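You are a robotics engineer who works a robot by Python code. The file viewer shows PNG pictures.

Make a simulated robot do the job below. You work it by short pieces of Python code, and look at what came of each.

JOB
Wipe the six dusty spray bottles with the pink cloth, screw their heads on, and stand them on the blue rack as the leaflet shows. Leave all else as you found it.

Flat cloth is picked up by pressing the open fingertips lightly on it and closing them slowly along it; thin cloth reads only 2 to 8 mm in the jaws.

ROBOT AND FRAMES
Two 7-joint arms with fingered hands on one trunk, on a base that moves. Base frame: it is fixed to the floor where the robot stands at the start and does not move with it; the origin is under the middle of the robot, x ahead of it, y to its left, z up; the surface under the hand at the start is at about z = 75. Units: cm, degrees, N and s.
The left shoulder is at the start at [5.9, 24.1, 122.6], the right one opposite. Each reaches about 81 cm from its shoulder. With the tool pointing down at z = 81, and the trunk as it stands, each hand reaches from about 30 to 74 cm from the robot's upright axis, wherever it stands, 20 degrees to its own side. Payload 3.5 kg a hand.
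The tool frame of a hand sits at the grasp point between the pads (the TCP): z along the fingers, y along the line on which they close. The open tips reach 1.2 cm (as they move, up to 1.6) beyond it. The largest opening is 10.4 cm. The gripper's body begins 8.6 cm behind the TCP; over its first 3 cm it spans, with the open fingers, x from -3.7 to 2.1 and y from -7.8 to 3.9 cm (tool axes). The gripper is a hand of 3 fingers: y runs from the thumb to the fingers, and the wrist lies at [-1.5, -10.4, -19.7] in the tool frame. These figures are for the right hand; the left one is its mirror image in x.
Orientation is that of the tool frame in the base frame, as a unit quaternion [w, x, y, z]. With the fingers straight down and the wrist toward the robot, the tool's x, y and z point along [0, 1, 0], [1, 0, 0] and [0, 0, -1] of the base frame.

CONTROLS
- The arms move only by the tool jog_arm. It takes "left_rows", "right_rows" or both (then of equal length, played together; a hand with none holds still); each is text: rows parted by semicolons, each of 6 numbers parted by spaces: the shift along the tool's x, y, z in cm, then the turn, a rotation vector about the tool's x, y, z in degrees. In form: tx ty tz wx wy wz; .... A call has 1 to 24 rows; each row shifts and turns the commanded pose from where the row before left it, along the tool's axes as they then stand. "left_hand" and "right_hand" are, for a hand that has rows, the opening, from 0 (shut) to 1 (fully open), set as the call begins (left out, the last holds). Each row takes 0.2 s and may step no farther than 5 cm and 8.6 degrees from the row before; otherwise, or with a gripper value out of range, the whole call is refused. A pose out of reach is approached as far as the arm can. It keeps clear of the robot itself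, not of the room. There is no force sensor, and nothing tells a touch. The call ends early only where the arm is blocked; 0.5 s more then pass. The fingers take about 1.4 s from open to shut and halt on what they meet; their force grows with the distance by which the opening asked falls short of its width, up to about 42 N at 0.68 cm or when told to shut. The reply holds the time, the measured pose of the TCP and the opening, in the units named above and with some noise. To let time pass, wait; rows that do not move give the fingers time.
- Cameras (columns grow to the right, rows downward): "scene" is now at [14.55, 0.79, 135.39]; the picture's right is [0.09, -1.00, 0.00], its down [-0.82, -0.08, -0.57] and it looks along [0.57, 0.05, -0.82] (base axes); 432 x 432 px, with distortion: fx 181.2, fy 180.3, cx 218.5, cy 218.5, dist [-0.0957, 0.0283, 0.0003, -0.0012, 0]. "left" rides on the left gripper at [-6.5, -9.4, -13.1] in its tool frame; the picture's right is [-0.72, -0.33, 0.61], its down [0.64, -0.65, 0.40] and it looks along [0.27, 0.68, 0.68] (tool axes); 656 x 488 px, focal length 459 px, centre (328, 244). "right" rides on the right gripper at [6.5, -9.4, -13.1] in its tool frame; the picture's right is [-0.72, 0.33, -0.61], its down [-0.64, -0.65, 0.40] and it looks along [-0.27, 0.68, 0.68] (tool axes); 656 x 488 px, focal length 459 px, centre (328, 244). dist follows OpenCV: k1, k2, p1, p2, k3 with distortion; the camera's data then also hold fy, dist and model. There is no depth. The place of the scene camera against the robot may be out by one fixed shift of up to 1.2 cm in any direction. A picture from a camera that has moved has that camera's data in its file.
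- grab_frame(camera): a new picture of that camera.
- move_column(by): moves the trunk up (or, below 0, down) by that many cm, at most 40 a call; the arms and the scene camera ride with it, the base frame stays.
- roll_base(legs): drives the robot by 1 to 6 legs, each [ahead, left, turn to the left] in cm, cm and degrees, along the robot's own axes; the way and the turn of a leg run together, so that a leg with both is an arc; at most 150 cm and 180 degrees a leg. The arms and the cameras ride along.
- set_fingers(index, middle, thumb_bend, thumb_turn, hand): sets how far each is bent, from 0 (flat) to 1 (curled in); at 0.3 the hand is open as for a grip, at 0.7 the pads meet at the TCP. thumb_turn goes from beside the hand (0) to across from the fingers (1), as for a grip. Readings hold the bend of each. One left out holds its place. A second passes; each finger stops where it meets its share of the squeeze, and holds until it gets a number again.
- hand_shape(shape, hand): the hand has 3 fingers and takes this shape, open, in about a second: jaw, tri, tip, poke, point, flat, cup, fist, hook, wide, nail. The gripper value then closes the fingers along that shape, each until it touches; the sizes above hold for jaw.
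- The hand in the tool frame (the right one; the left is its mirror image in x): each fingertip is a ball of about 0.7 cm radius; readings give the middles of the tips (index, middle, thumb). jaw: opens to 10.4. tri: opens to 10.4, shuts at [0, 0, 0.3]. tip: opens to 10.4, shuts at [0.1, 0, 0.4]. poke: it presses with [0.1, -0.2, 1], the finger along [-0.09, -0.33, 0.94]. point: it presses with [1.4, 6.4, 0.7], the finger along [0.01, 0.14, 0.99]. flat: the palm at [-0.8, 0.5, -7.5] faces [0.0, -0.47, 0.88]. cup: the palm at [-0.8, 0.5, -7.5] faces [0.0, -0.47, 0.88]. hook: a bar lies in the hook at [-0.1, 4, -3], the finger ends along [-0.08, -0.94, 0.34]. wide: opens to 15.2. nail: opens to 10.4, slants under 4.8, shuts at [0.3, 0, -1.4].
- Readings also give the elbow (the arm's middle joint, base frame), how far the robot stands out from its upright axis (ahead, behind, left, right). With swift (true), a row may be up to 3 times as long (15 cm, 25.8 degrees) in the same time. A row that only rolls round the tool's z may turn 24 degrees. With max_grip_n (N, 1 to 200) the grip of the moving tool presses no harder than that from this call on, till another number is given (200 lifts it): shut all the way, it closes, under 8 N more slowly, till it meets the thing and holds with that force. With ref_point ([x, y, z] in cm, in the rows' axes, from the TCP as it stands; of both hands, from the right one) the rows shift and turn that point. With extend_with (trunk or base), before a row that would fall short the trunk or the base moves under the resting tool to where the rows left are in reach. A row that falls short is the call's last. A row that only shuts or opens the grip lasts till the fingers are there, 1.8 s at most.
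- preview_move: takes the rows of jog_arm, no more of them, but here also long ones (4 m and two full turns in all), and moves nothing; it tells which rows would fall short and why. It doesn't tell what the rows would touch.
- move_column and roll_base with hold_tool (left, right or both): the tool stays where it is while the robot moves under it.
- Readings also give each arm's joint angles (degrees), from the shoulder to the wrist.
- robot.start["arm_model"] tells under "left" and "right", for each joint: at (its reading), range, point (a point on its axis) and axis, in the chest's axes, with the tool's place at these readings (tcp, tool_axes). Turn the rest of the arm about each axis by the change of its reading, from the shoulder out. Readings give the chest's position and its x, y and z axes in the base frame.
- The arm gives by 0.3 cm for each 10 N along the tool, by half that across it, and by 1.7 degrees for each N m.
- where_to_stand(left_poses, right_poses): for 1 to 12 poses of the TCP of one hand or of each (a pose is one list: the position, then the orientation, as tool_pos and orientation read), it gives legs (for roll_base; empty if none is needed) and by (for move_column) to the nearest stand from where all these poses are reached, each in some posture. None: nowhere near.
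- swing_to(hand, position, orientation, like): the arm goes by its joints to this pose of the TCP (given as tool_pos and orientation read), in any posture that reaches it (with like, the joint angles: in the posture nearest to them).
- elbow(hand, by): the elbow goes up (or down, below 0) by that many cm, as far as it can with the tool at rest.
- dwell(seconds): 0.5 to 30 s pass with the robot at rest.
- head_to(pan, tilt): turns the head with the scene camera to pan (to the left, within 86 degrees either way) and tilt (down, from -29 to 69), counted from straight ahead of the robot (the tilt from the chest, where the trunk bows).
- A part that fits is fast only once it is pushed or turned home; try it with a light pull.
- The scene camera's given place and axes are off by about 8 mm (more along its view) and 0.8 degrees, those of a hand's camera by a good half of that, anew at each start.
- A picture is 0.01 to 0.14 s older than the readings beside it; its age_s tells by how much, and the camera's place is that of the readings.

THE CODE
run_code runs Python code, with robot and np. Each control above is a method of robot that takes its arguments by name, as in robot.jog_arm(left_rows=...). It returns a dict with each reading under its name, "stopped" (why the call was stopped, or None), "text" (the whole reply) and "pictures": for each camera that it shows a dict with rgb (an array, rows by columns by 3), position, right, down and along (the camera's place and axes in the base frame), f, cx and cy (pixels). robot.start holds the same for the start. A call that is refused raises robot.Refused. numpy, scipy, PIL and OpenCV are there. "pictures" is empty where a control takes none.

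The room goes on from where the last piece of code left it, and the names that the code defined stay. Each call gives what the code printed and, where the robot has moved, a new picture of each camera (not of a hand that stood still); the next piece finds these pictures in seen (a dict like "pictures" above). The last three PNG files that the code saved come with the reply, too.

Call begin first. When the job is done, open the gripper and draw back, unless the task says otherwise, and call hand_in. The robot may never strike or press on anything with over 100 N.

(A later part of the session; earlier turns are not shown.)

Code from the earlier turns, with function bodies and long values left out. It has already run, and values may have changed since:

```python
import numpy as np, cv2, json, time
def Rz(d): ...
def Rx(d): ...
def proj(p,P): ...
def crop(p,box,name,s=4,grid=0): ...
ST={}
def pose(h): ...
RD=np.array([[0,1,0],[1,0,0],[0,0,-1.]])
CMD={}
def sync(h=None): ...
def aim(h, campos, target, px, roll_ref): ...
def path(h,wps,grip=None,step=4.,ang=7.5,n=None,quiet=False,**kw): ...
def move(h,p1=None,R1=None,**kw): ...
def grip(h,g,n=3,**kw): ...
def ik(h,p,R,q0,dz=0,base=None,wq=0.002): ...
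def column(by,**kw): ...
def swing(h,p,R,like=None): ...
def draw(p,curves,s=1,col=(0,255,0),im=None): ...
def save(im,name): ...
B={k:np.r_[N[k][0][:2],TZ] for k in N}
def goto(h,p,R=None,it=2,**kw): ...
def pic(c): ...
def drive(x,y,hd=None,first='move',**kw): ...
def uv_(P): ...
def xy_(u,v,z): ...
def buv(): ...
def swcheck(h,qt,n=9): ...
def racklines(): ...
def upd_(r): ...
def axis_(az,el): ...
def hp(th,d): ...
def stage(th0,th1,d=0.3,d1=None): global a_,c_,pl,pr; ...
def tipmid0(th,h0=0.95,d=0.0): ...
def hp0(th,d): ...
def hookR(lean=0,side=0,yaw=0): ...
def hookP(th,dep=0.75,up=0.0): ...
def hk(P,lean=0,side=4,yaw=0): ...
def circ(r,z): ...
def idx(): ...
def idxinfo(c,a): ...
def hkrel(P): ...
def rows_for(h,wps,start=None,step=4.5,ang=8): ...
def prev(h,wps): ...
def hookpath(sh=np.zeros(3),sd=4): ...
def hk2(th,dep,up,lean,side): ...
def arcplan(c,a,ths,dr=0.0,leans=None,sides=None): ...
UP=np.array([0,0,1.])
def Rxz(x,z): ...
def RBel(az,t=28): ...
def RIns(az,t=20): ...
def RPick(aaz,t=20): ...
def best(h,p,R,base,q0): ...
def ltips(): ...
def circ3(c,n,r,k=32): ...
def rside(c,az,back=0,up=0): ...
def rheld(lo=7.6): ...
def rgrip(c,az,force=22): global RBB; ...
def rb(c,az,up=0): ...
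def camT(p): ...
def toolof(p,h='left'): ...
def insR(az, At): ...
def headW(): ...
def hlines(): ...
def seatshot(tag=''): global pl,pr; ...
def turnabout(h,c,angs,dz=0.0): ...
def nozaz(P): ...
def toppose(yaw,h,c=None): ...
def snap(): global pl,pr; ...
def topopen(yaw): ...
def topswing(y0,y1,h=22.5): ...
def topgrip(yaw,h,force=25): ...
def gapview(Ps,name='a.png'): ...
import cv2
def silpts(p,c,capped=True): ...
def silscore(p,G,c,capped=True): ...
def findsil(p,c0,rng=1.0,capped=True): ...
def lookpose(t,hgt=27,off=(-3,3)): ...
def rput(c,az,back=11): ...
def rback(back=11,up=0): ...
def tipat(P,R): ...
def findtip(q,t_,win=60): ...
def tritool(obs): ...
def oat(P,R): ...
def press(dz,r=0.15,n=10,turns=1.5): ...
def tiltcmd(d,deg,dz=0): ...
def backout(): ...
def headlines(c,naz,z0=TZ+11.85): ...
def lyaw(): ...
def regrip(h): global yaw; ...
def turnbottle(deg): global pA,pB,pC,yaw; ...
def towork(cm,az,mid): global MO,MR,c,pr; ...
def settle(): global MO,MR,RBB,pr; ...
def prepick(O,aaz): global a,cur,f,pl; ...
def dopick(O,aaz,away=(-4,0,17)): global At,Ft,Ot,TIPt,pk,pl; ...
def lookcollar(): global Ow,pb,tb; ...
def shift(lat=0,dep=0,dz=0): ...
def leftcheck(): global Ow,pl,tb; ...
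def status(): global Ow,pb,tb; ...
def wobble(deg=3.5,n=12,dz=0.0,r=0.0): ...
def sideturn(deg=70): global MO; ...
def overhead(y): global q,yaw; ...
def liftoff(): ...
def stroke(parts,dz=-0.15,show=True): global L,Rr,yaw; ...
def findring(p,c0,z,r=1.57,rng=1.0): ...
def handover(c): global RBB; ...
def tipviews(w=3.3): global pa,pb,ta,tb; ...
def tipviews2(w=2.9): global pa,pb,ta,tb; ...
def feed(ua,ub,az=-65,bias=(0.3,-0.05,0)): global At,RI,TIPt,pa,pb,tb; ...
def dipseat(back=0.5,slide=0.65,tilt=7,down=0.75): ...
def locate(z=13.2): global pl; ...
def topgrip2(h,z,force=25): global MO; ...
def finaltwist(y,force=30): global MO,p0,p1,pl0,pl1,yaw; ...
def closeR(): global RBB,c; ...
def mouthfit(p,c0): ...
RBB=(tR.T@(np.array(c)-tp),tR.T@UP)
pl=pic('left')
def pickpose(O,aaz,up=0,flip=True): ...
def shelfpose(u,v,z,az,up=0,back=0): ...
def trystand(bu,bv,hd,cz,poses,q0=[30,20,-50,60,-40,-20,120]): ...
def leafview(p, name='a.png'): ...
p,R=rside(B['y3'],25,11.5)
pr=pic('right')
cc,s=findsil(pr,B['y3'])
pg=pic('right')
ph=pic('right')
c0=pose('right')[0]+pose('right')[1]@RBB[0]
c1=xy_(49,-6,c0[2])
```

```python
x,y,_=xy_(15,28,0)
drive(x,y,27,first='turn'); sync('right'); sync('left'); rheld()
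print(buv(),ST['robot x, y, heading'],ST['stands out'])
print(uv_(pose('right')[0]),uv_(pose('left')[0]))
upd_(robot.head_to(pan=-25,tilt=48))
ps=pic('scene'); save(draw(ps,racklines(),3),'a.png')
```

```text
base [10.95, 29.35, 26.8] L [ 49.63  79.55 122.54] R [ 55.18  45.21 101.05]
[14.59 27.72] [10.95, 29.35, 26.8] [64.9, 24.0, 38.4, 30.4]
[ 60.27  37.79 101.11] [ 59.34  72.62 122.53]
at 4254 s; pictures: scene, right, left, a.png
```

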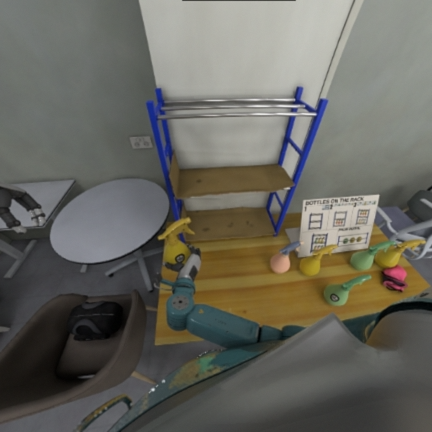

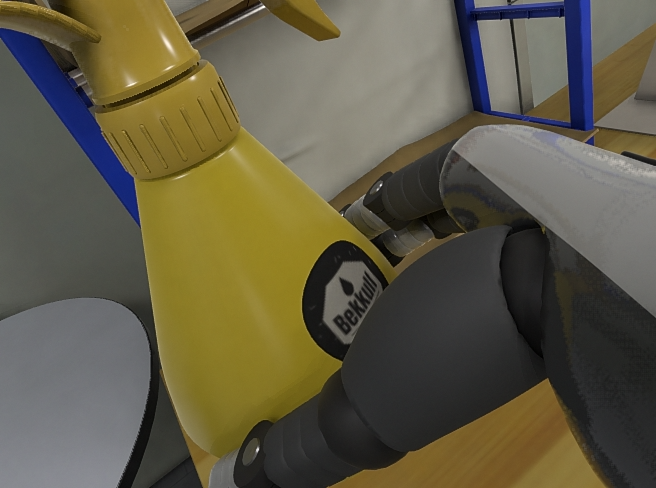

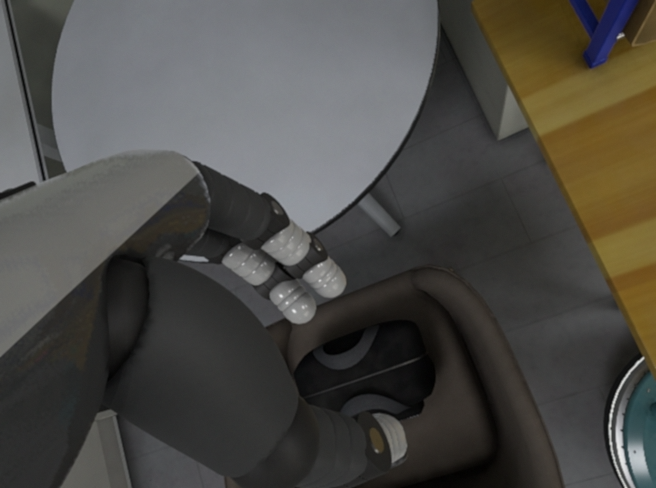

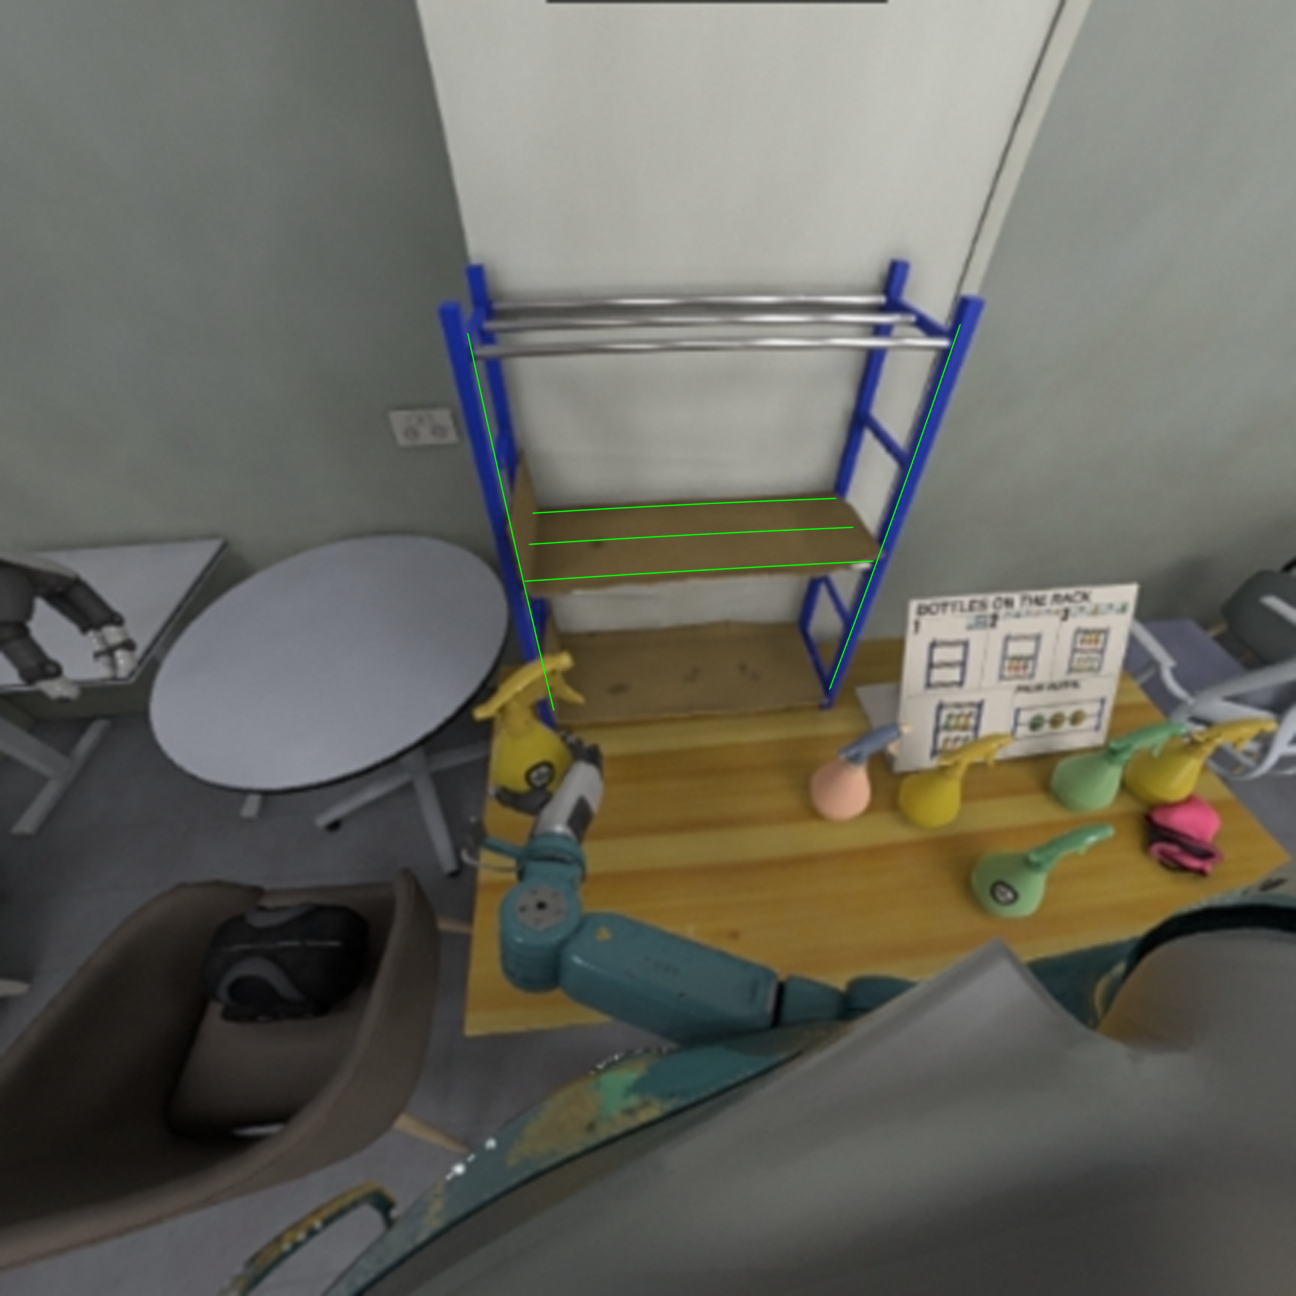

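```python
def bpos():
    tp,tR=pose('right'); return tp+tR@RBB[0]
def raz():
    z=pose('right')[1][:,2]; return np.degrees(np.arctan2(z[1],z[0]))
def carry(c1,az1,n=5,step=2.5):
    tp,tR=CMD['right']; c0=tp+tR@RBB[0]; a0=np.degrees(np.arctan2(tR[1,2],tR[0,2]))
    path('right',[rb(c0+(np.array(c1)-c0)*s,a0+(az1-a0)*s,0) for s in np.linspace(0,1,n+1)[1:]],step=step,quiet=True)
carry(xy_(66,20,97.5),32.3); rheld()
column(-12); sync('right'); sync('left'); print(uv_(bpos()))
upd_(robot.move_column(by=-11,hold_tool='both')); sync('right'); sync('left'); print(uv_(bpos()),ST['chest position'],ST['right_joint angles'],uv_(np.array(ST['right_elbow'])))
print(pose('left')[0],ST['left_joint angles'])
ql=np.array(ST['left_joint angles'])
for cp in [(52,58,100),(50,52,102),(55,62,98)]:
  for ref in (Rz(-30)@RD@Rx(-30),Rz(-60)@RD@Rx(-30),Rz(0)@RD@Rx(-40)):
    p,R=aim('left',xy_(*cp),xy_(90,22,86),(490,200),ref)
    q,e,m=ik('left',p,R,ql); print(cp,uv_(p),R[:,2].round(2),q.round(0),round(e,2),round(m))
```

```text
chest [13.26, 30.57, 130.42] [0.891, 0.4498, -0.0619] L [ 49.66  79.76 110.4 ] R [62.86 28.23 89.05]
[66.   20.09 85.44]
[66.04 20.06 85.33] [15.55, 31.74, 119.26] [-2.1, 16.4, -29.4, 128.1, -52.6, -81.1, 135.7] [29.22 -0.15 89.69]
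[ 49.58  79.61 110.59] [90.2, 29.1, -39.6, 61.8, 62.1, -115.2, 19.5]
(52, 58, 100) [67.95 52.8  95.43] [ 0.51 -0.36 -0.78] [ 43.  25. -29.  90.  84. -46. -43.] 0.0 48
(52, 58, 100) [68.17 52.56 96.65] [ 0.57 -0.28 -0.77] [ 44.  27. -32.  92.  84. -44. -49.] 0.0 50
(52, 58, 100) [67.71 52.87 94.6 ] [ 0.47 -0.42 -0.78] [ 42.  24. -28.  88.  84. -47. -39.] 0.0 47
(50, 52, 102) [66.32 48.77 96.97] [ 0.53 -0.26 -0.81] [ 43.  28. -38. 104.  59. -41. -14.] 0.0 40
(50, 52, 102) [66.6  48.45 98.27] [ 0.59 -0.16 -0.79] [ 46.  29. -41. 106.  57. -41. -19.] 0.0 38
(50, 52, 102) [66.02 48.87 96.01] [ 0.48 -0.33 -0.81] [ 41.  27. -36. 103.  60. -42.  -9.] 0.0 41
(55, 62, 98) [70.46 55.23 93.83] [ 0.49 -0.44 -0.76] [ 47.  18. -22.  70.  94. -57. -62.] 0.0 41
(55, 62, 98) [70.64 55.04 94.99] [ 0.55 -0.36 -0.75] [ 47.  19. -23.  74.  94. -56. -69.] 0.0 42
(55, 62, 98) [70.27 55.28 93.11] [ 0.45 -0.48 -0.75] [ 47.  17. -22.  69.  94. -58. -58.] 0.0 40
at 4264 s; pictures: scene, right, left
```

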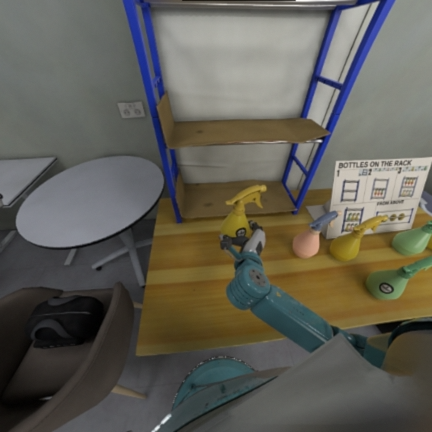

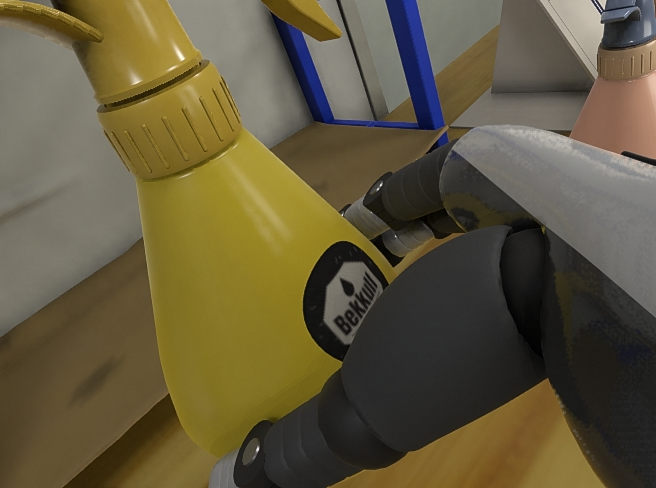

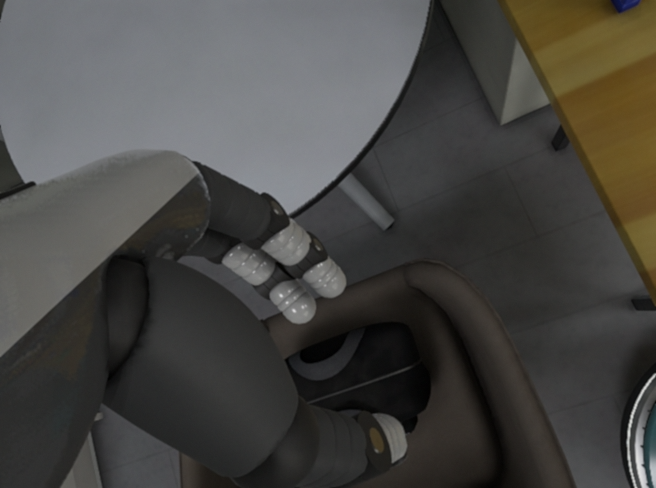

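```python
pL,RL=aim('left',xy_(52,57,99),xy_(88,22,86),(490,200),Rz(-30)@RD@Rx(-30))
q=ik('left',pL,RL,ql)[0]; swcheck('left',q)
swing('left',pL,RL,like=list(q)); print(uv_(np.array(ST['left_elbow'])))
def slot(v,z,az,back=0,up=0,u=92.3): return xy_(u,v,z)+[0,0,up]-axis_(az,0)*back
carry(slot(27.5,80.3,32.3,18,3),32.3); rheld(); print(uv_(bpos()))
def look3(naz=-83,z0=None):
    global ps,pl,pr
    ps=pic('scene'); pl=pic('left'); pr=pic('right'); c=bpos()
    hl=headlines(c,naz,c[2]+11.85)[:3]+[circ3(c+3.65*UP,UP,4.45),circ3(c,UP,3.55)]
    a=np.array(draw(pl,hl+racklines(),2)); b=np.array(draw(ps,hl,4))
    x,y=(proj(ps,(c+8*UP)[None])[0]*4).astype(int); x=np.clip(x-330,0,1728-660); y=np.clip(y-488,0,1728-976)
    save(np.hstack([a,b[y:y+976,x:x+660]]),'a.png')
look3()
```

```text
0.0 [ 57.  28. 110.] | 0.12 [ 59.  24. 107.] | 0.25 [ 59.  21. 103.] | 0.38 [ 60.  18. 101.] | 0.5 [60. 14. 98.] | 0.62 [60. 11. 97.] | 0.75 [59.  8. 95.] | 0.88 [59.  6. 95.] | 1.0 [58.  5. 95.] | 
left swung to [60.83 59.81 94.49] (array([ 0.04,  0.03, -0.03]), np.float64(0.3426892933625443)) [41.7, 23.2, -29.4, 89.1, 83.3, -46.1, -44.4]
[26.62 68.68 96.64]
[76.03 19.83 83.26]
Traceback (most recent call last):
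  File "code500", line 13, in <module>
    look3()
    ~~~~~^^
  File "code500", line 11, in look3
    x,y=(proj(ps,(c+8*UP)[None])[0]*4).astype(int); x=np.clip(x-330,0,1728-660); y=np.clip(y-488,0,1728-976)
    ^^^
TypeError: cannot unpack non-iterable numpy.int64 object
at 4268 s; pictures: scene, right, left
```

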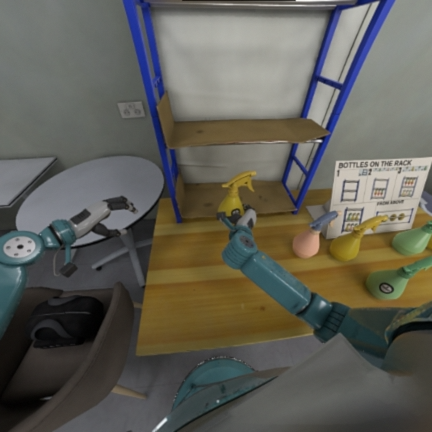

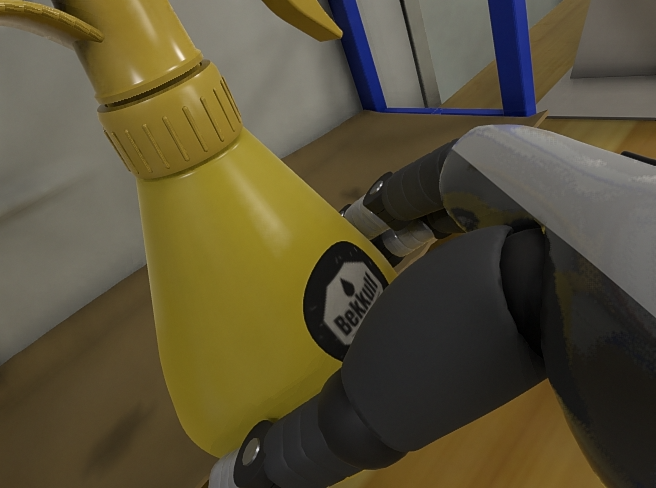

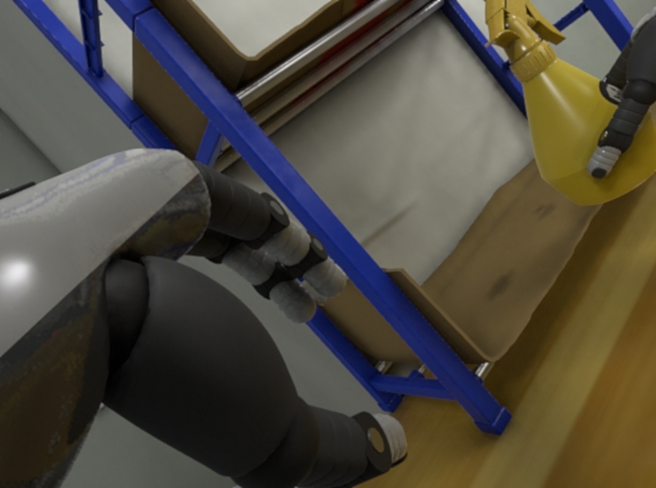

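```python
def look3(naz=-83):
    global ps,pl,pr
    ps=pic('scene'); pl=pic('left'); pr=pic('right'); c=bpos()
    hl=headlines(c,naz,c[2]+11.85)[:3]+[circ3(c+3.65*UP,UP,4.45),circ3(c,UP,3.55)]
    a=np.array(draw(pl,hl+racklines(),2)); b=np.array(draw(ps,hl[:2],4))
    x,y=(np.ravel(proj(ps,c+8*UP))*4).astype(int); x=np.clip(x-330,0,1728-660); y=np.clip(y-488,0,1728-976)
    save(np.hstack([a,b[y:y+976,x:x+660]]),'a.png')
carry(slot(27.5,80.3,32.3,8,3),32.3,step=1.5); rheld(); print(uv_(bpos()))
look3()
```

```text
[85.07 24.13 83.4 ]
at 4270 s; pictures: scene, right, a.png
```

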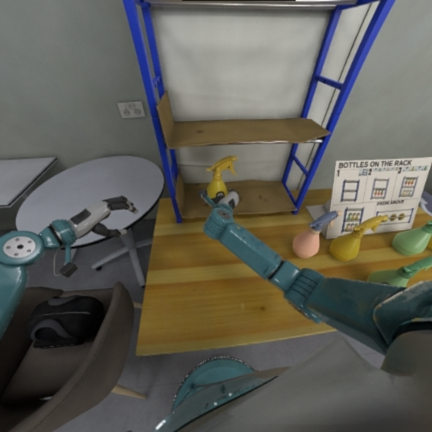

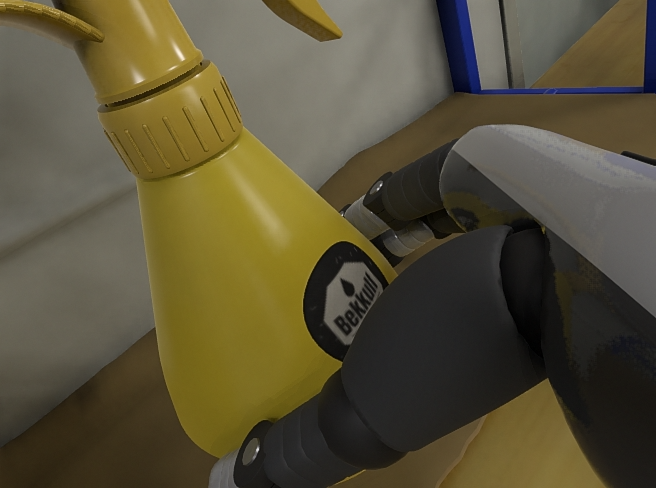

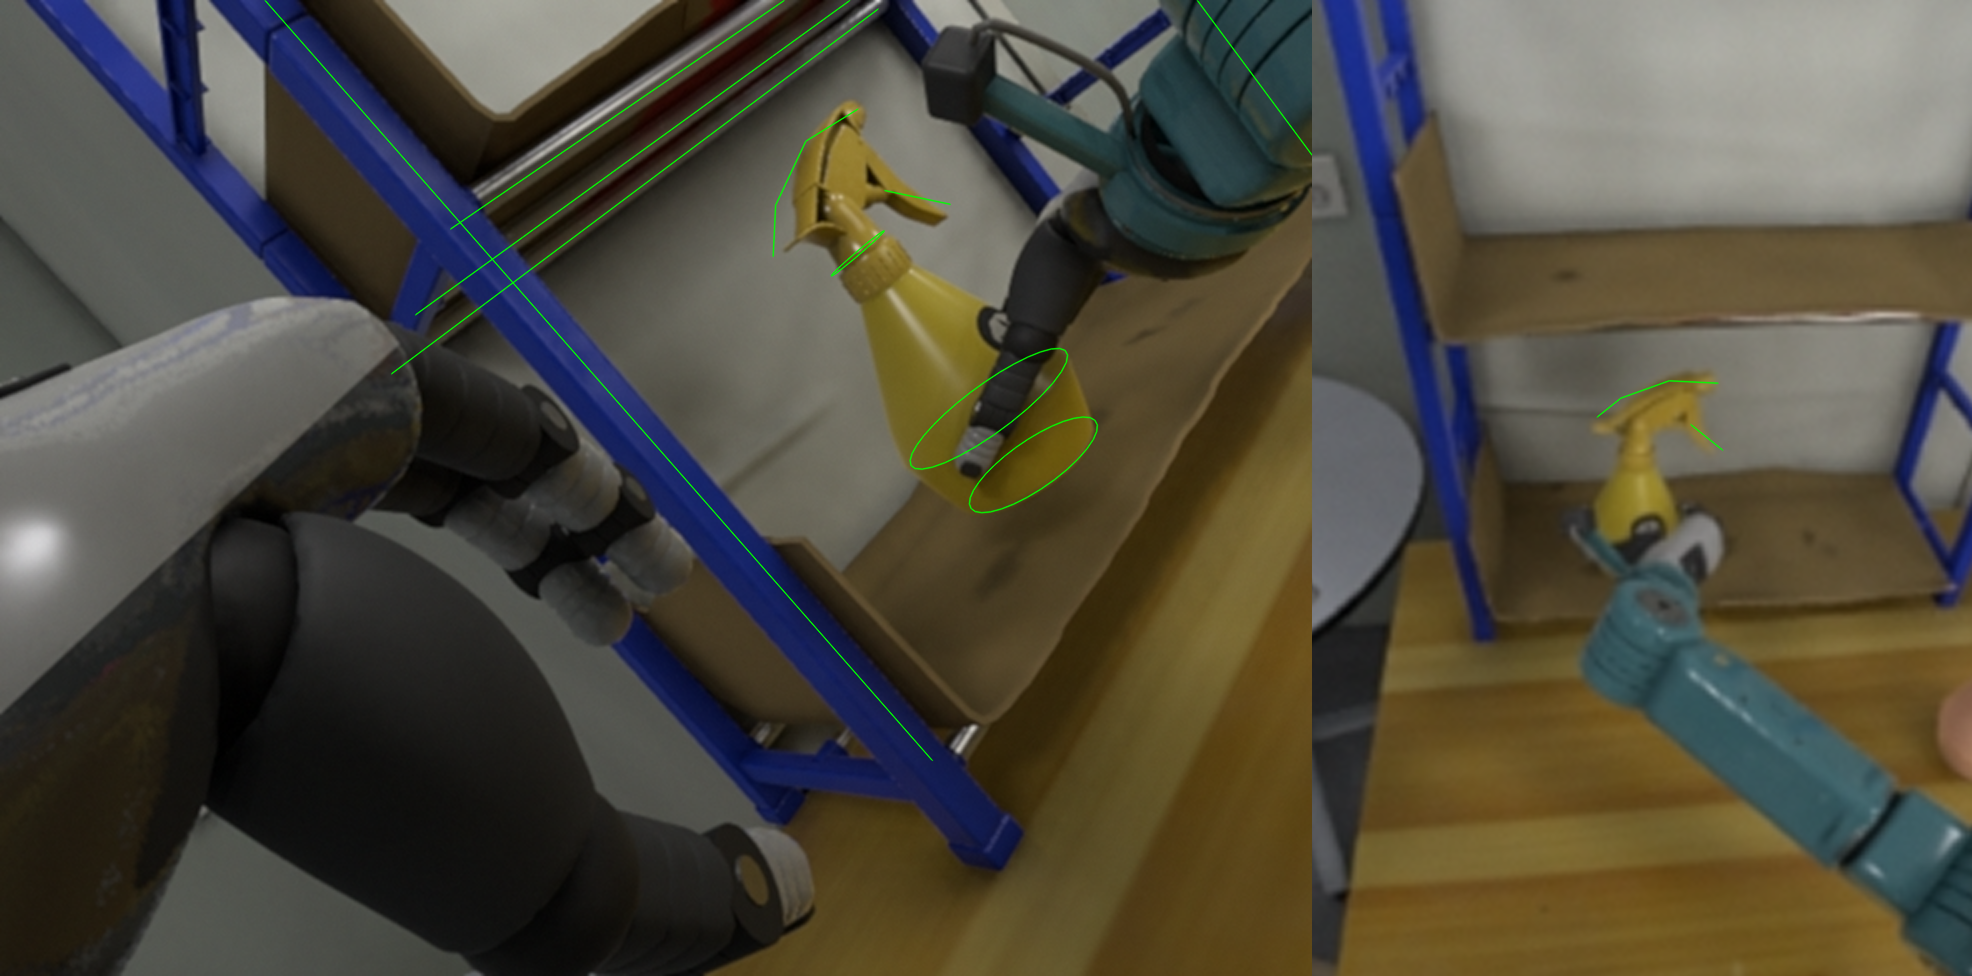

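```python
def collarshift(p0,p1,box=(95,40,260,190)):
    g=lambda p:cv2.cvtColor(p['rgb'],cv2.COLOR_RGB2GRAY).astype(np.float32)
    a=g(p0)[85:165,125:225]; b=g(p1)[55:195,95:255]
    r=cv2.matchTemplate(b,a,cv2.TM_CCOEFF_NORMED); y,x=np.unravel_index(r.argmax(),r.shape)
    def sub(m,c,p): 
        d=m-2*c+p; return 0 if d==0 else 0.5*(m-p)/d
    dx=sub(r[y,x-1],r[y,x],r[y,x+1]) if 0<x<r.shape[1]-1 else 0; dy=sub(r[y-1,x],r[y,x],r[y+1,x]) if 0<y<r.shape[0]-1 else 0
    return np.round([x-30+dx,y-30+dy],1),round(float(r.max()),2)
def lower(zmin,step=0.2,thr=2.0):
    p0=pic('right')
    for i in range(15):
        p,R=CMD['right']; zc=(p+R@RBB[0])[2]
        if zc-step<zmin-1e-6: break
        move('right',p-[0,0,step],R,quiet=True)
        p1=pic('right'); d,s=collarshift(p0,p1); print(round(zc-step,2),uv_(bpos()),d,s,ST['right_finger_gap'])
        if np.hypot(*d)>thr: break
carry(slot(27.5,80.3,32.3,0,2.2),32.3,step=1.5); sync('right')
goto('right',*rb(slot(27.5,80.3,32.3),32.3,1.2),it=1,step=0.6); sync('right')
lower(80.0)
look3()
```

```text
right goto [87.92 39.1  84.93] err [-0.08  0.17 -0.16] 0.3 q [44.9, 4.7, -25.9, 55.7, -45.4, -55.6, 148.5]
81.15 [92.3  27.68 81.16] [-0.  -0.1] 0.99 8.72
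80.95 [92.15 27.55 81.1 ] [ 0.4 -2. ] 0.95 8.73
at 4277 s; pictures: scene, right, a.png
```

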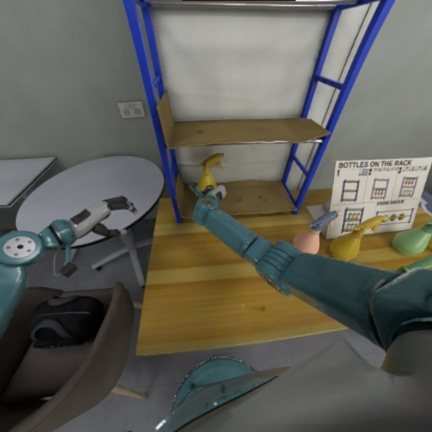

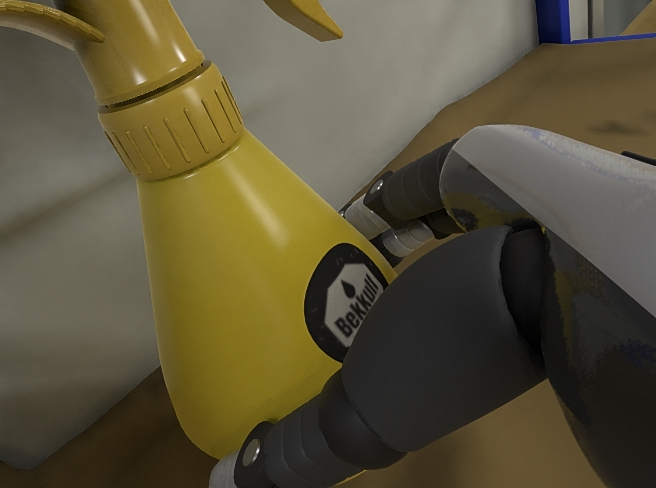

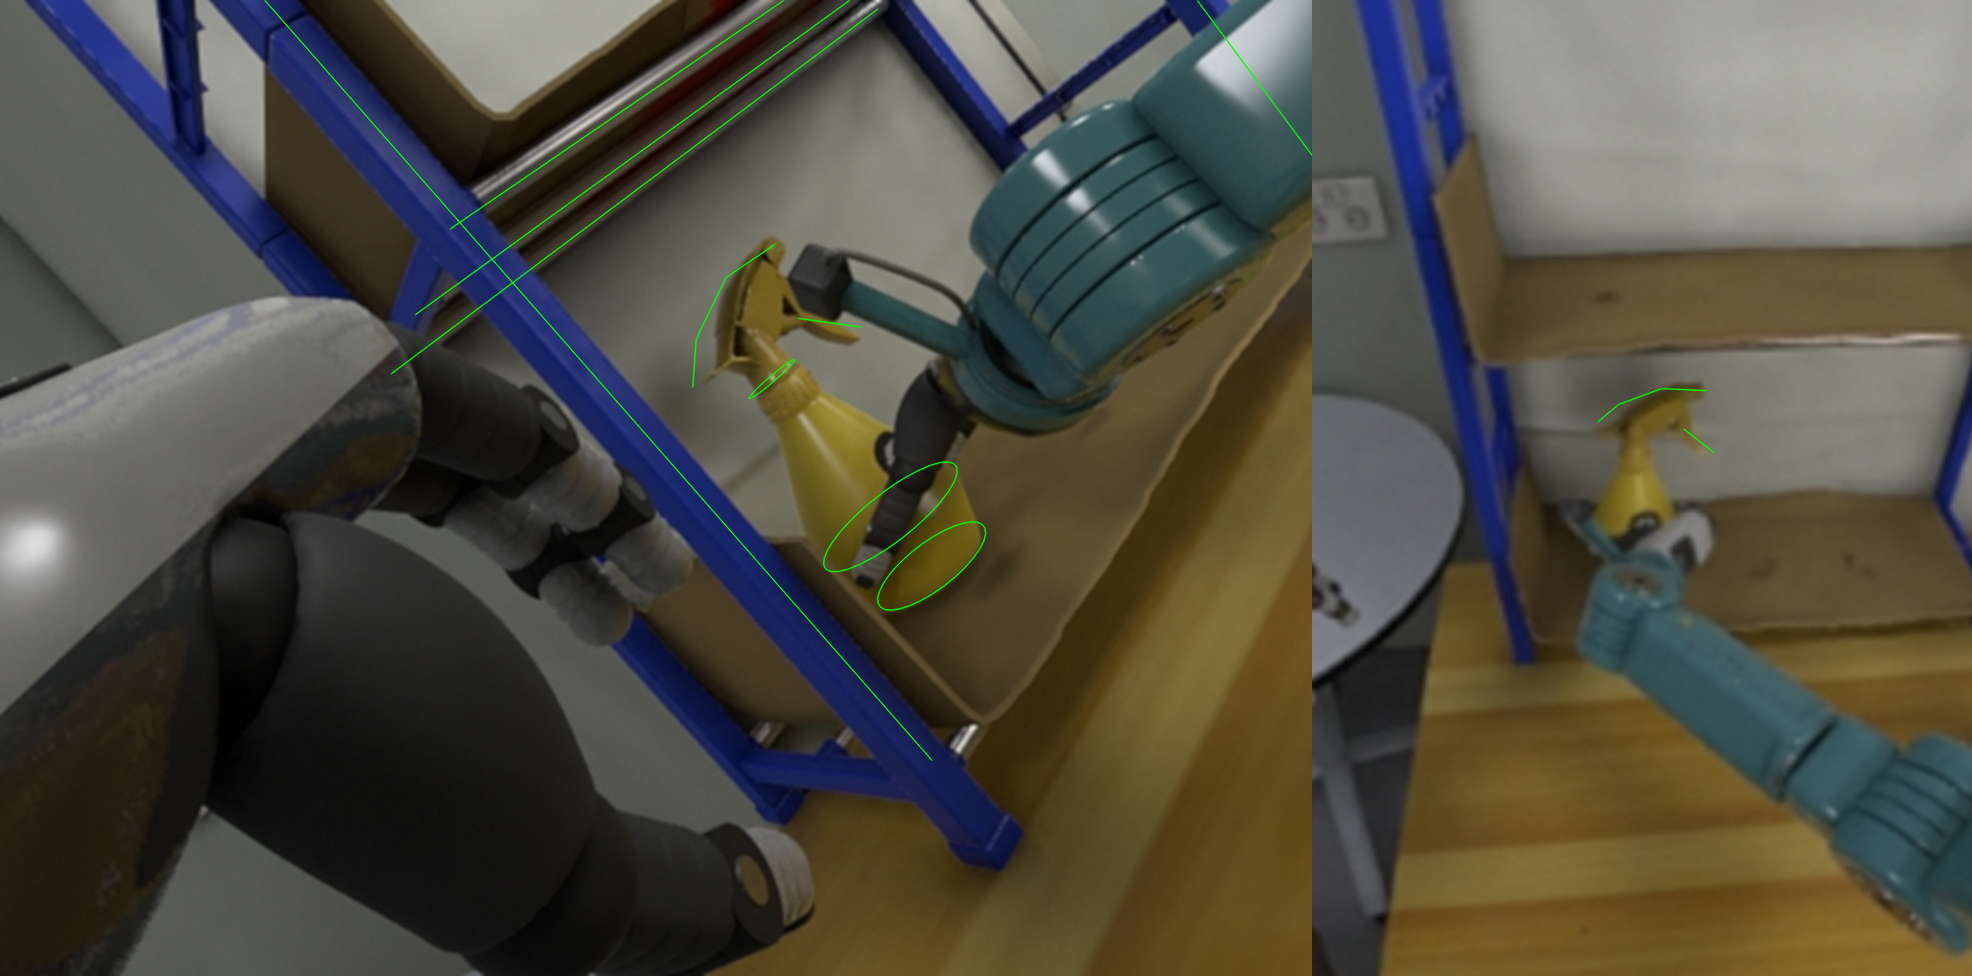

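```python
lower(80.5,thr=1.5)
pl=pic('left'); crop(pl,(380,180,540,340),'a.png',6)
```

```text
80.75 [92.09 27.65 80.72] [ 0.2 -0.1] 0.97 8.73
80.55 [92.16 27.57 80.53] [-0. -0.] 1.0 8.73
at 4278 s; pictures: scene, right, a.png
```

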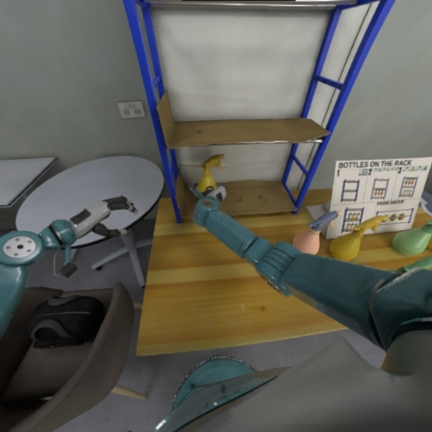

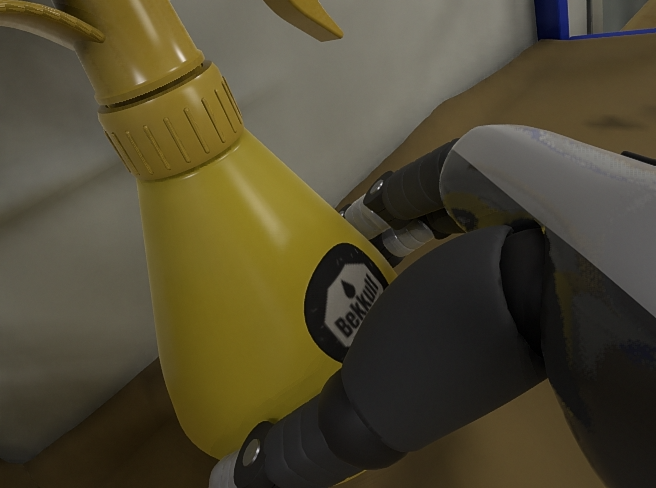

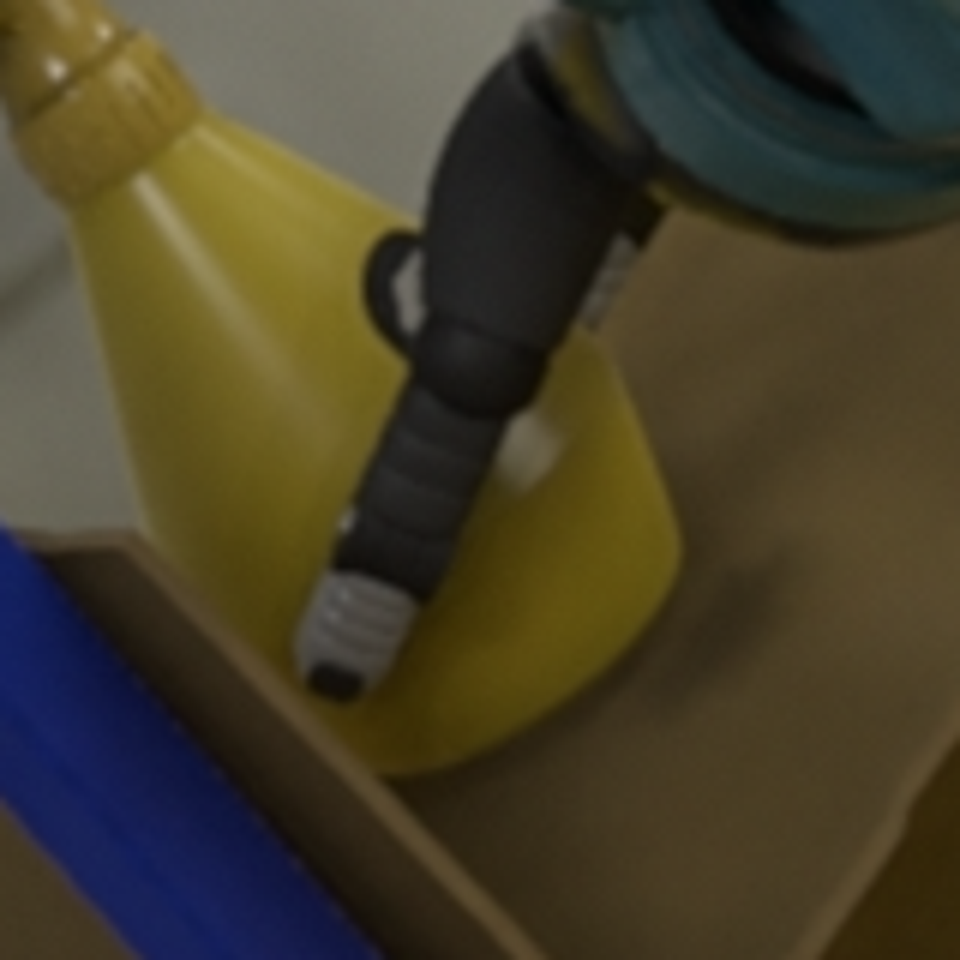

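```python
lower(79.5,thr=2.5)
pl=pic('left'); crop(pl,(380,180,540,340),'a.png',6)
```

```text
80.35 [92.36 27.46 80.4 ] [-0.2  0.1] 0.98 8.73
80.15 [92.21 27.6  80.17] [-5.8  0.2] 0.95 8.73
at 4279 s; pictures: scene, right, a.png
```

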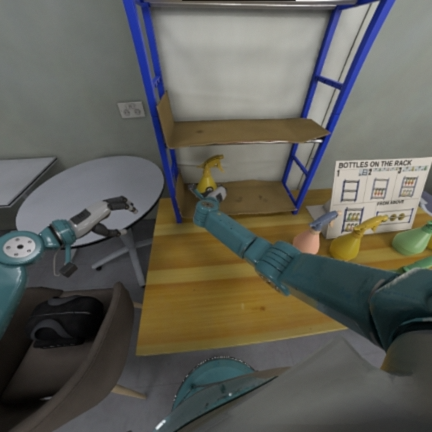

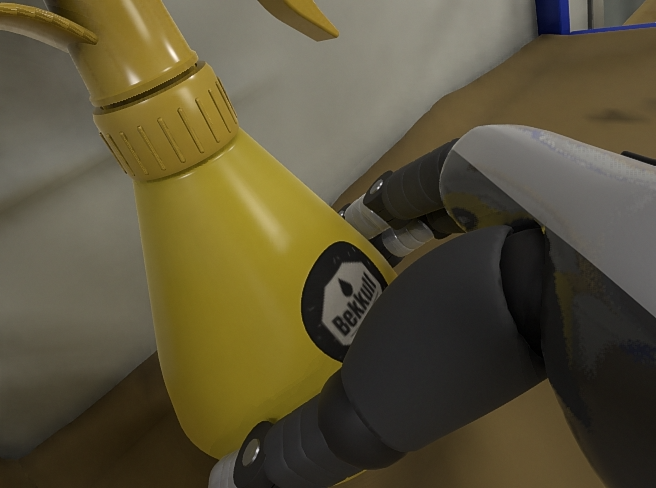

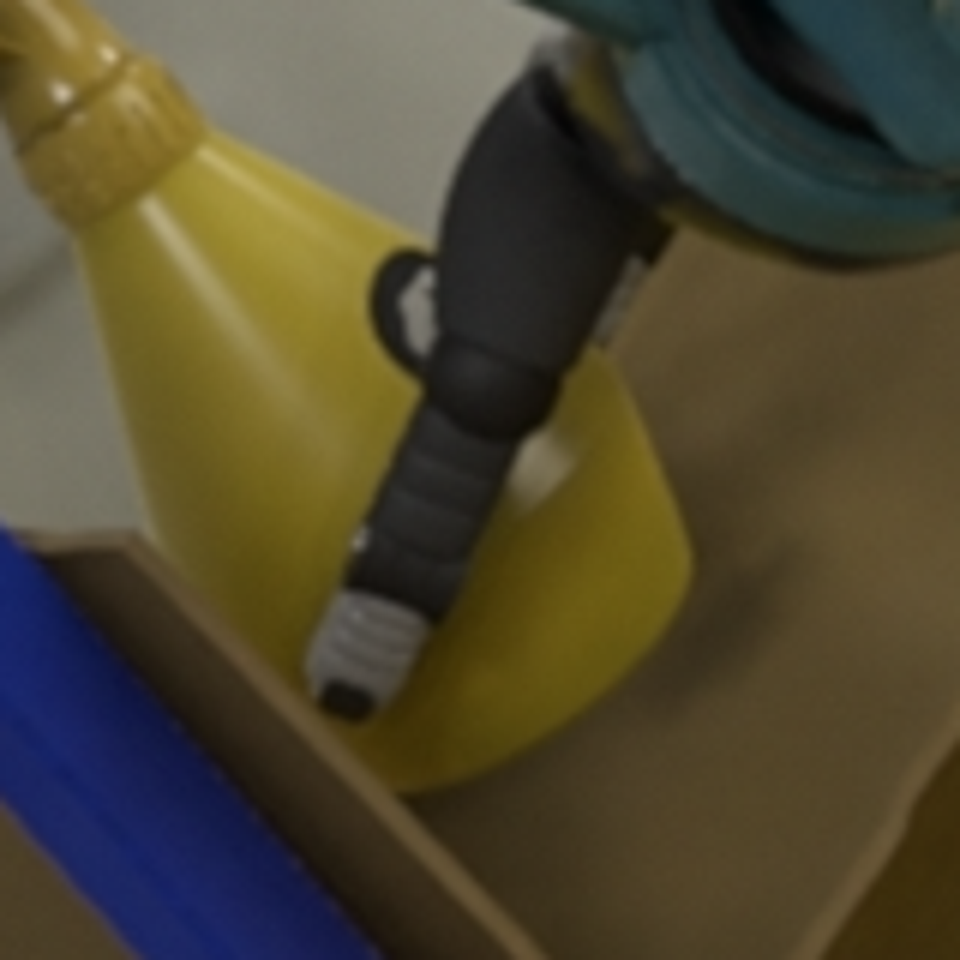

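```python
p,R=CMD['right']; move('right',p-[0,0,0.1],R,quiet=True)
S={}; S['y3']=bpos(); print(uv_(S['y3']))
grip('right',1.0,n=5); sync('right'); pr0=pic('right')
p,R=CMD['right']; move('right',p-R[:,2]*6,R,step=1.5,quiet=True)
p,R=CMD['right']; move('right',p-axis_(32.3,0)*9,R,step=2,quiet=True)
pl=pic('left'); pr=pic('right'); crop(pl,(330,90,550,330),'a.png',4); save(np.hstack([pr0['rgb'],pr['rgb']]),'b.png')
```

```text
[92.22 27.59 80.12]
right gap 9.88 tips [[0.53, 5.72, 0.31], [-1.16, 5.96, 0.41], [0.09, -5.89, 0.15]] bend [0.31, 0.3, 0.33, 0.97]
at 4285 s; pictures: scene, right, a.png, b.png
```

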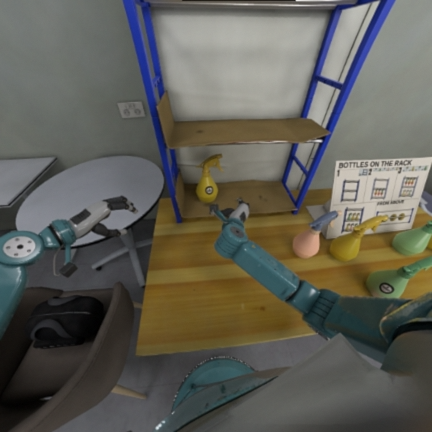

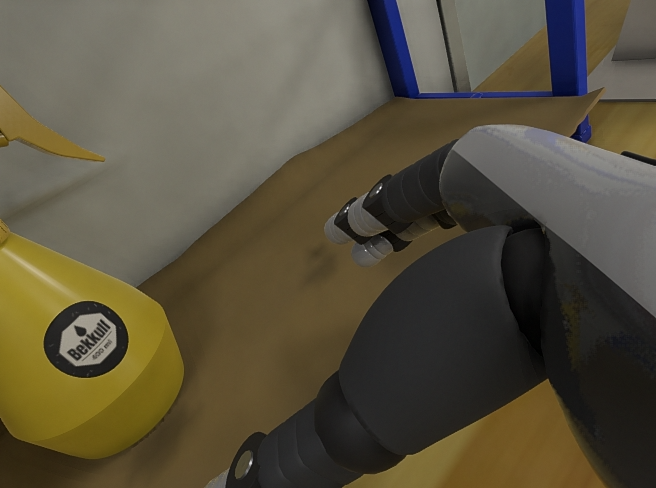

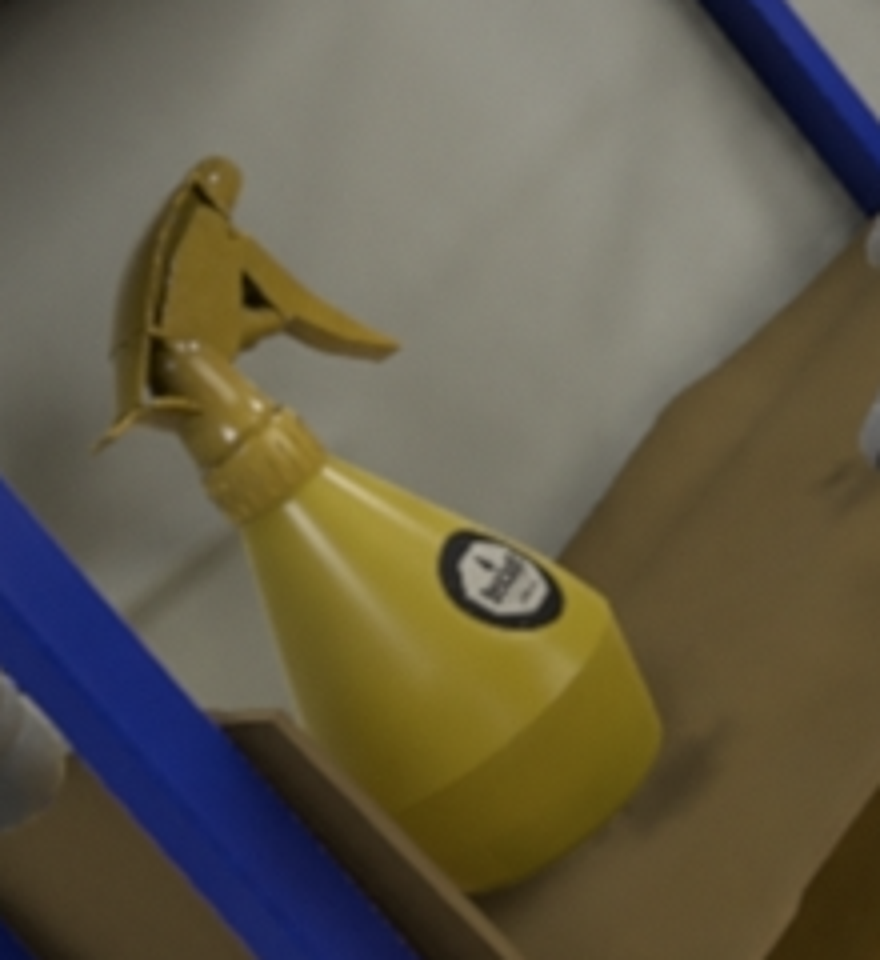

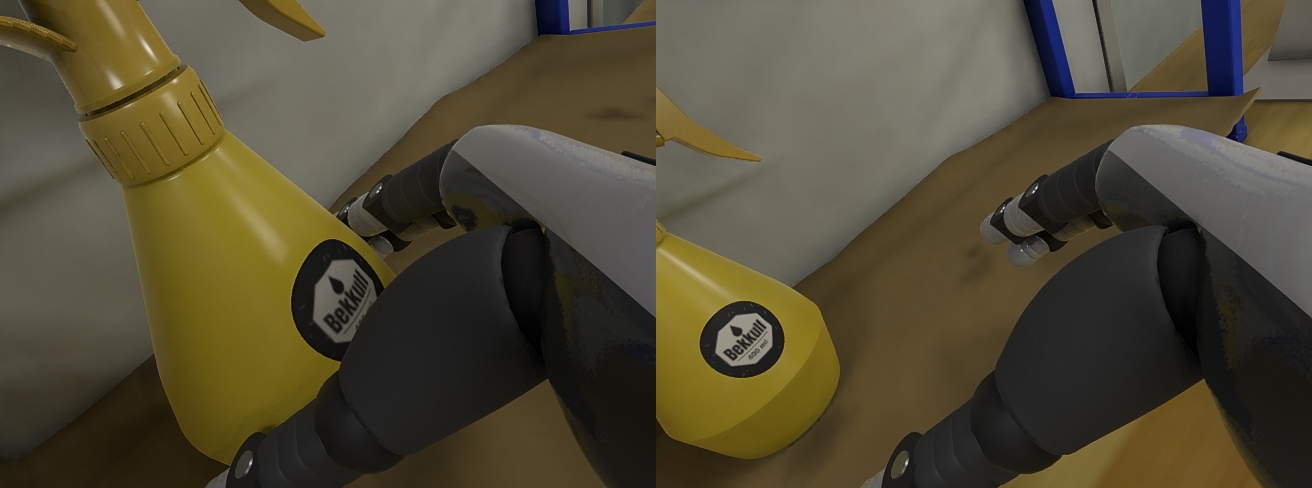

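```python
print(uv_(pose('right')[0]),ST['right_joint angles'])
for st in [(15,16,27,119),(14,16,20,119),(15,18,12,119),(10,14,15,119)]:
    print(st)
    for o in trystand(*st,[rside(B['p'],22,b) for b in (12,6,0)]+[rb(B['p'],22,8)]+[shelfpose(92.3,15.4,80.2,22,u_,b) for b,u_ in ((20,3),(10,3),(0,3),(0,0))],q0=[-10,20,-20,110,-50,-60,140]): print('    ',o)
```

```text
[79.38 21.43 86.41] [17.8, 15.4, -24.8, 101.5, -41.9, -70.7, 138.5]
(15, 16, 27, 119)
     (0.0, 6.9, array([-45.,  -7.,   4., 137., -64., -39., 146.]), array([ 8., -9., 99.]))
     (0.0, 16.1, array([-33.,  -5.,   5., 128., -61., -42., 142.]), array([13., -8., 94.]))
     (0.0, 18.8, array([-21.,  -4.,   6., 117., -61., -42., 141.]), array([18., -6., 91.]))
     (0.0, 10.9, array([-22.,  -1.,   4., 133., -49., -54., 126.]), array([18., -8., 91.]))
     (0.0, 19.5, array([  8.,  -4., -19., 108., -63., -74., 134.]), array([31., -1., 89.]))
     (0.0, 18.8, array([ 26.,  -4., -15.,  87., -59., -70., 137.]), array([40.,  2., 91.]))
     (0.0, 17.9, array([ 47.,  -5., -13.,  53., -60., -62., 148.]), array([49.,  6., 97.]))
     (0.0, 16.7, array([ 48.,  -6., -12.,  44., -64., -58., 155.]), array([49.,  6., 98.]))
(14, 16, 20, 119)
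     (0.0, 9.0, array([-37.,  -2.,  -1., 135., -59., -43., 137.]), array([ 7., -9., 95.]))
     (0.0, 19.5, array([-25.,  -2.,  -1., 124., -58., -44., 136.]), array([12., -8., 92.]))
     (0.0, 20.5, array([-14.,  -3.,  -1., 112., -60., -43., 137.]), array([18., -6., 90.]))
     (0.0, 16.0, array([-13.,   1.,  -3., 128., -49., -56., 123.]), array([18., -8., 90.]))
     (0.0, 18.2, array([ 14.,  -5., -25., 100., -62., -74., 135.]), array([31., -1., 89.]))
     (0.0, 16.4, array([ 33.,  -7., -23.,  75., -58., -69., 141.]), array([40.,  2., 93.]))
     (0.02, 7.9, array([ 64., -12., -22.,  21., -61., -56., 164.]), array([ 50.,   7., 104.]))
     (1.85, 8.0, array([ 61., -13., -14.,  21., -71., -53., 164.]), array([ 49.,   7., 103.]))
(15, 18, 12, 119)
     (0.0, 10.5, array([-32.,  -0.,  -3., 134., -53., -40., 129.]), array([ 7., -7., 94.]))
     (0.0, 21.5, array([-21.,  -2.,  -4., 122., -54., -41., 129.]), array([12., -5., 91.]))
     (0.0, 20.1, array([-10.,  -3.,  -4., 110., -57., -40., 132.]), array([17., -4., 89.]))
     (0.0, 18.9, array([ -9.,   2.,  -8., 125., -46., -54., 119.]), array([18., -6., 89.]))
     (0.0, 17.3, array([ 17.,  -6., -31.,  97., -60., -72., 135.]), array([31., -0., 90.]))
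     (0.0, 14.1, array([ 37.,  -9., -30.,  70., -55., -68., 143.]), array([40.,  2., 94.]))
     (1.59, 3.0, array([ 69., -20., -22.,  10., -66., -51., 169.]), array([ 49.,   8., 107.]))
     (3.22, 0.1, array([ 66., -19., -16.,  10., -75., -50., 172.]), array([ 49.,   7., 106.]))
(10, 14, 15, 119)
     (0.0, 15.1, array([-22.,   2., -10., 129., -56., -51., 131.]), array([  8., -11.,  91.]))
     (0.0, 23.1, array([-12.,   0.,  -9., 116., -57., -50., 132.]), array([13., -9., 89.]))
     (0.0, 21.4, array([ -2.,  -2.,  -8., 102., -60., -47., 136.]), array([18., -8., 89.]))
     (0.0, 23.8, array([ -0.,   1., -11., 117., -50., -59., 122.]), array([19., -9., 88.]))
     (0.0, 15.2, array([ 27.,  -8., -31.,  83., -59., -73., 140.]), array([31., -2., 91.]))
     (0.0, 10.5, array([ 50., -12., -30.,  47., -56., -65., 153.]), array([40.,  2., 98.]))
     (7.58, 7.8, array([ 68., -15., -18.,  17., -63., -54., 161.]), array([ 45.,   3., 106.]))
     (9.57, 8.3, array([ 65., -15., -12.,  17., -72., -52., 163.]), array([ 45.,   3., 105.]))
at 4285 s; pictures: none, as the robot has not moved
```

```python
move('right',xy_(64,16,86.5),RBel(27),step=3,quiet=True); print(ST['right_joint angles'])
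x,y,_=xy_(9,14,0)
bx,by,bh=ST['robot x, y, heading']
# back first, then sideways
x1,y1,_=xy_(7,27.7,0); drive(x1,y1,bh); sync('right'); sync('left')
move('right',xy_(53,14,86.5),RBel(24),step=3,quiet=True); print(ST['right_joint angles'])
drive(x,y,bh); sync('right'); sync('left'); print(buv(),uv_(pose('right')[0]),uv_(pose('left')[0]))
move('right',*rside(B['p'],22,12),step=2,quiet=True); sync('right')
goto('right',*rside(B['p'],22,9),it=1,step=1.5)
pr=pic('right'); ps=pic('scene'); save(draw(pr,headlines(B['p'],-77)+headlines(B['y2'],-85),2),'a.png'); crop(ps,(200,170,400,330),'b.png',5)
```

```text
[-8.4, 20.1, -28.2, 128.0, -55.5, -81.9, 143.9]
base [3.51, 28.54, 26.8] L [53.33 58.76 94.62] R [53.96 22.78 86.53]
[-14.8, 19.4, -29.0, 131.2, -61.6, -83.9, 146.9]
base [7.52, 14.9, 26.6] L [56.91 45.24 94.45] R [54.44  7.04 86.6 ]
[ 8.99 13.87] [54.89  0.06 86.59] [62.2  37.63 94.45]
right goto [57.72 -0.49 82.94] err [-0.04  0.02 -0.16] 0.5 q [-20.3, 28.9, -17.5, 126.6, -51.7, -76.5, 157.0]
at 4299 s; pictures: scene, right, left, a.png, b.png
```

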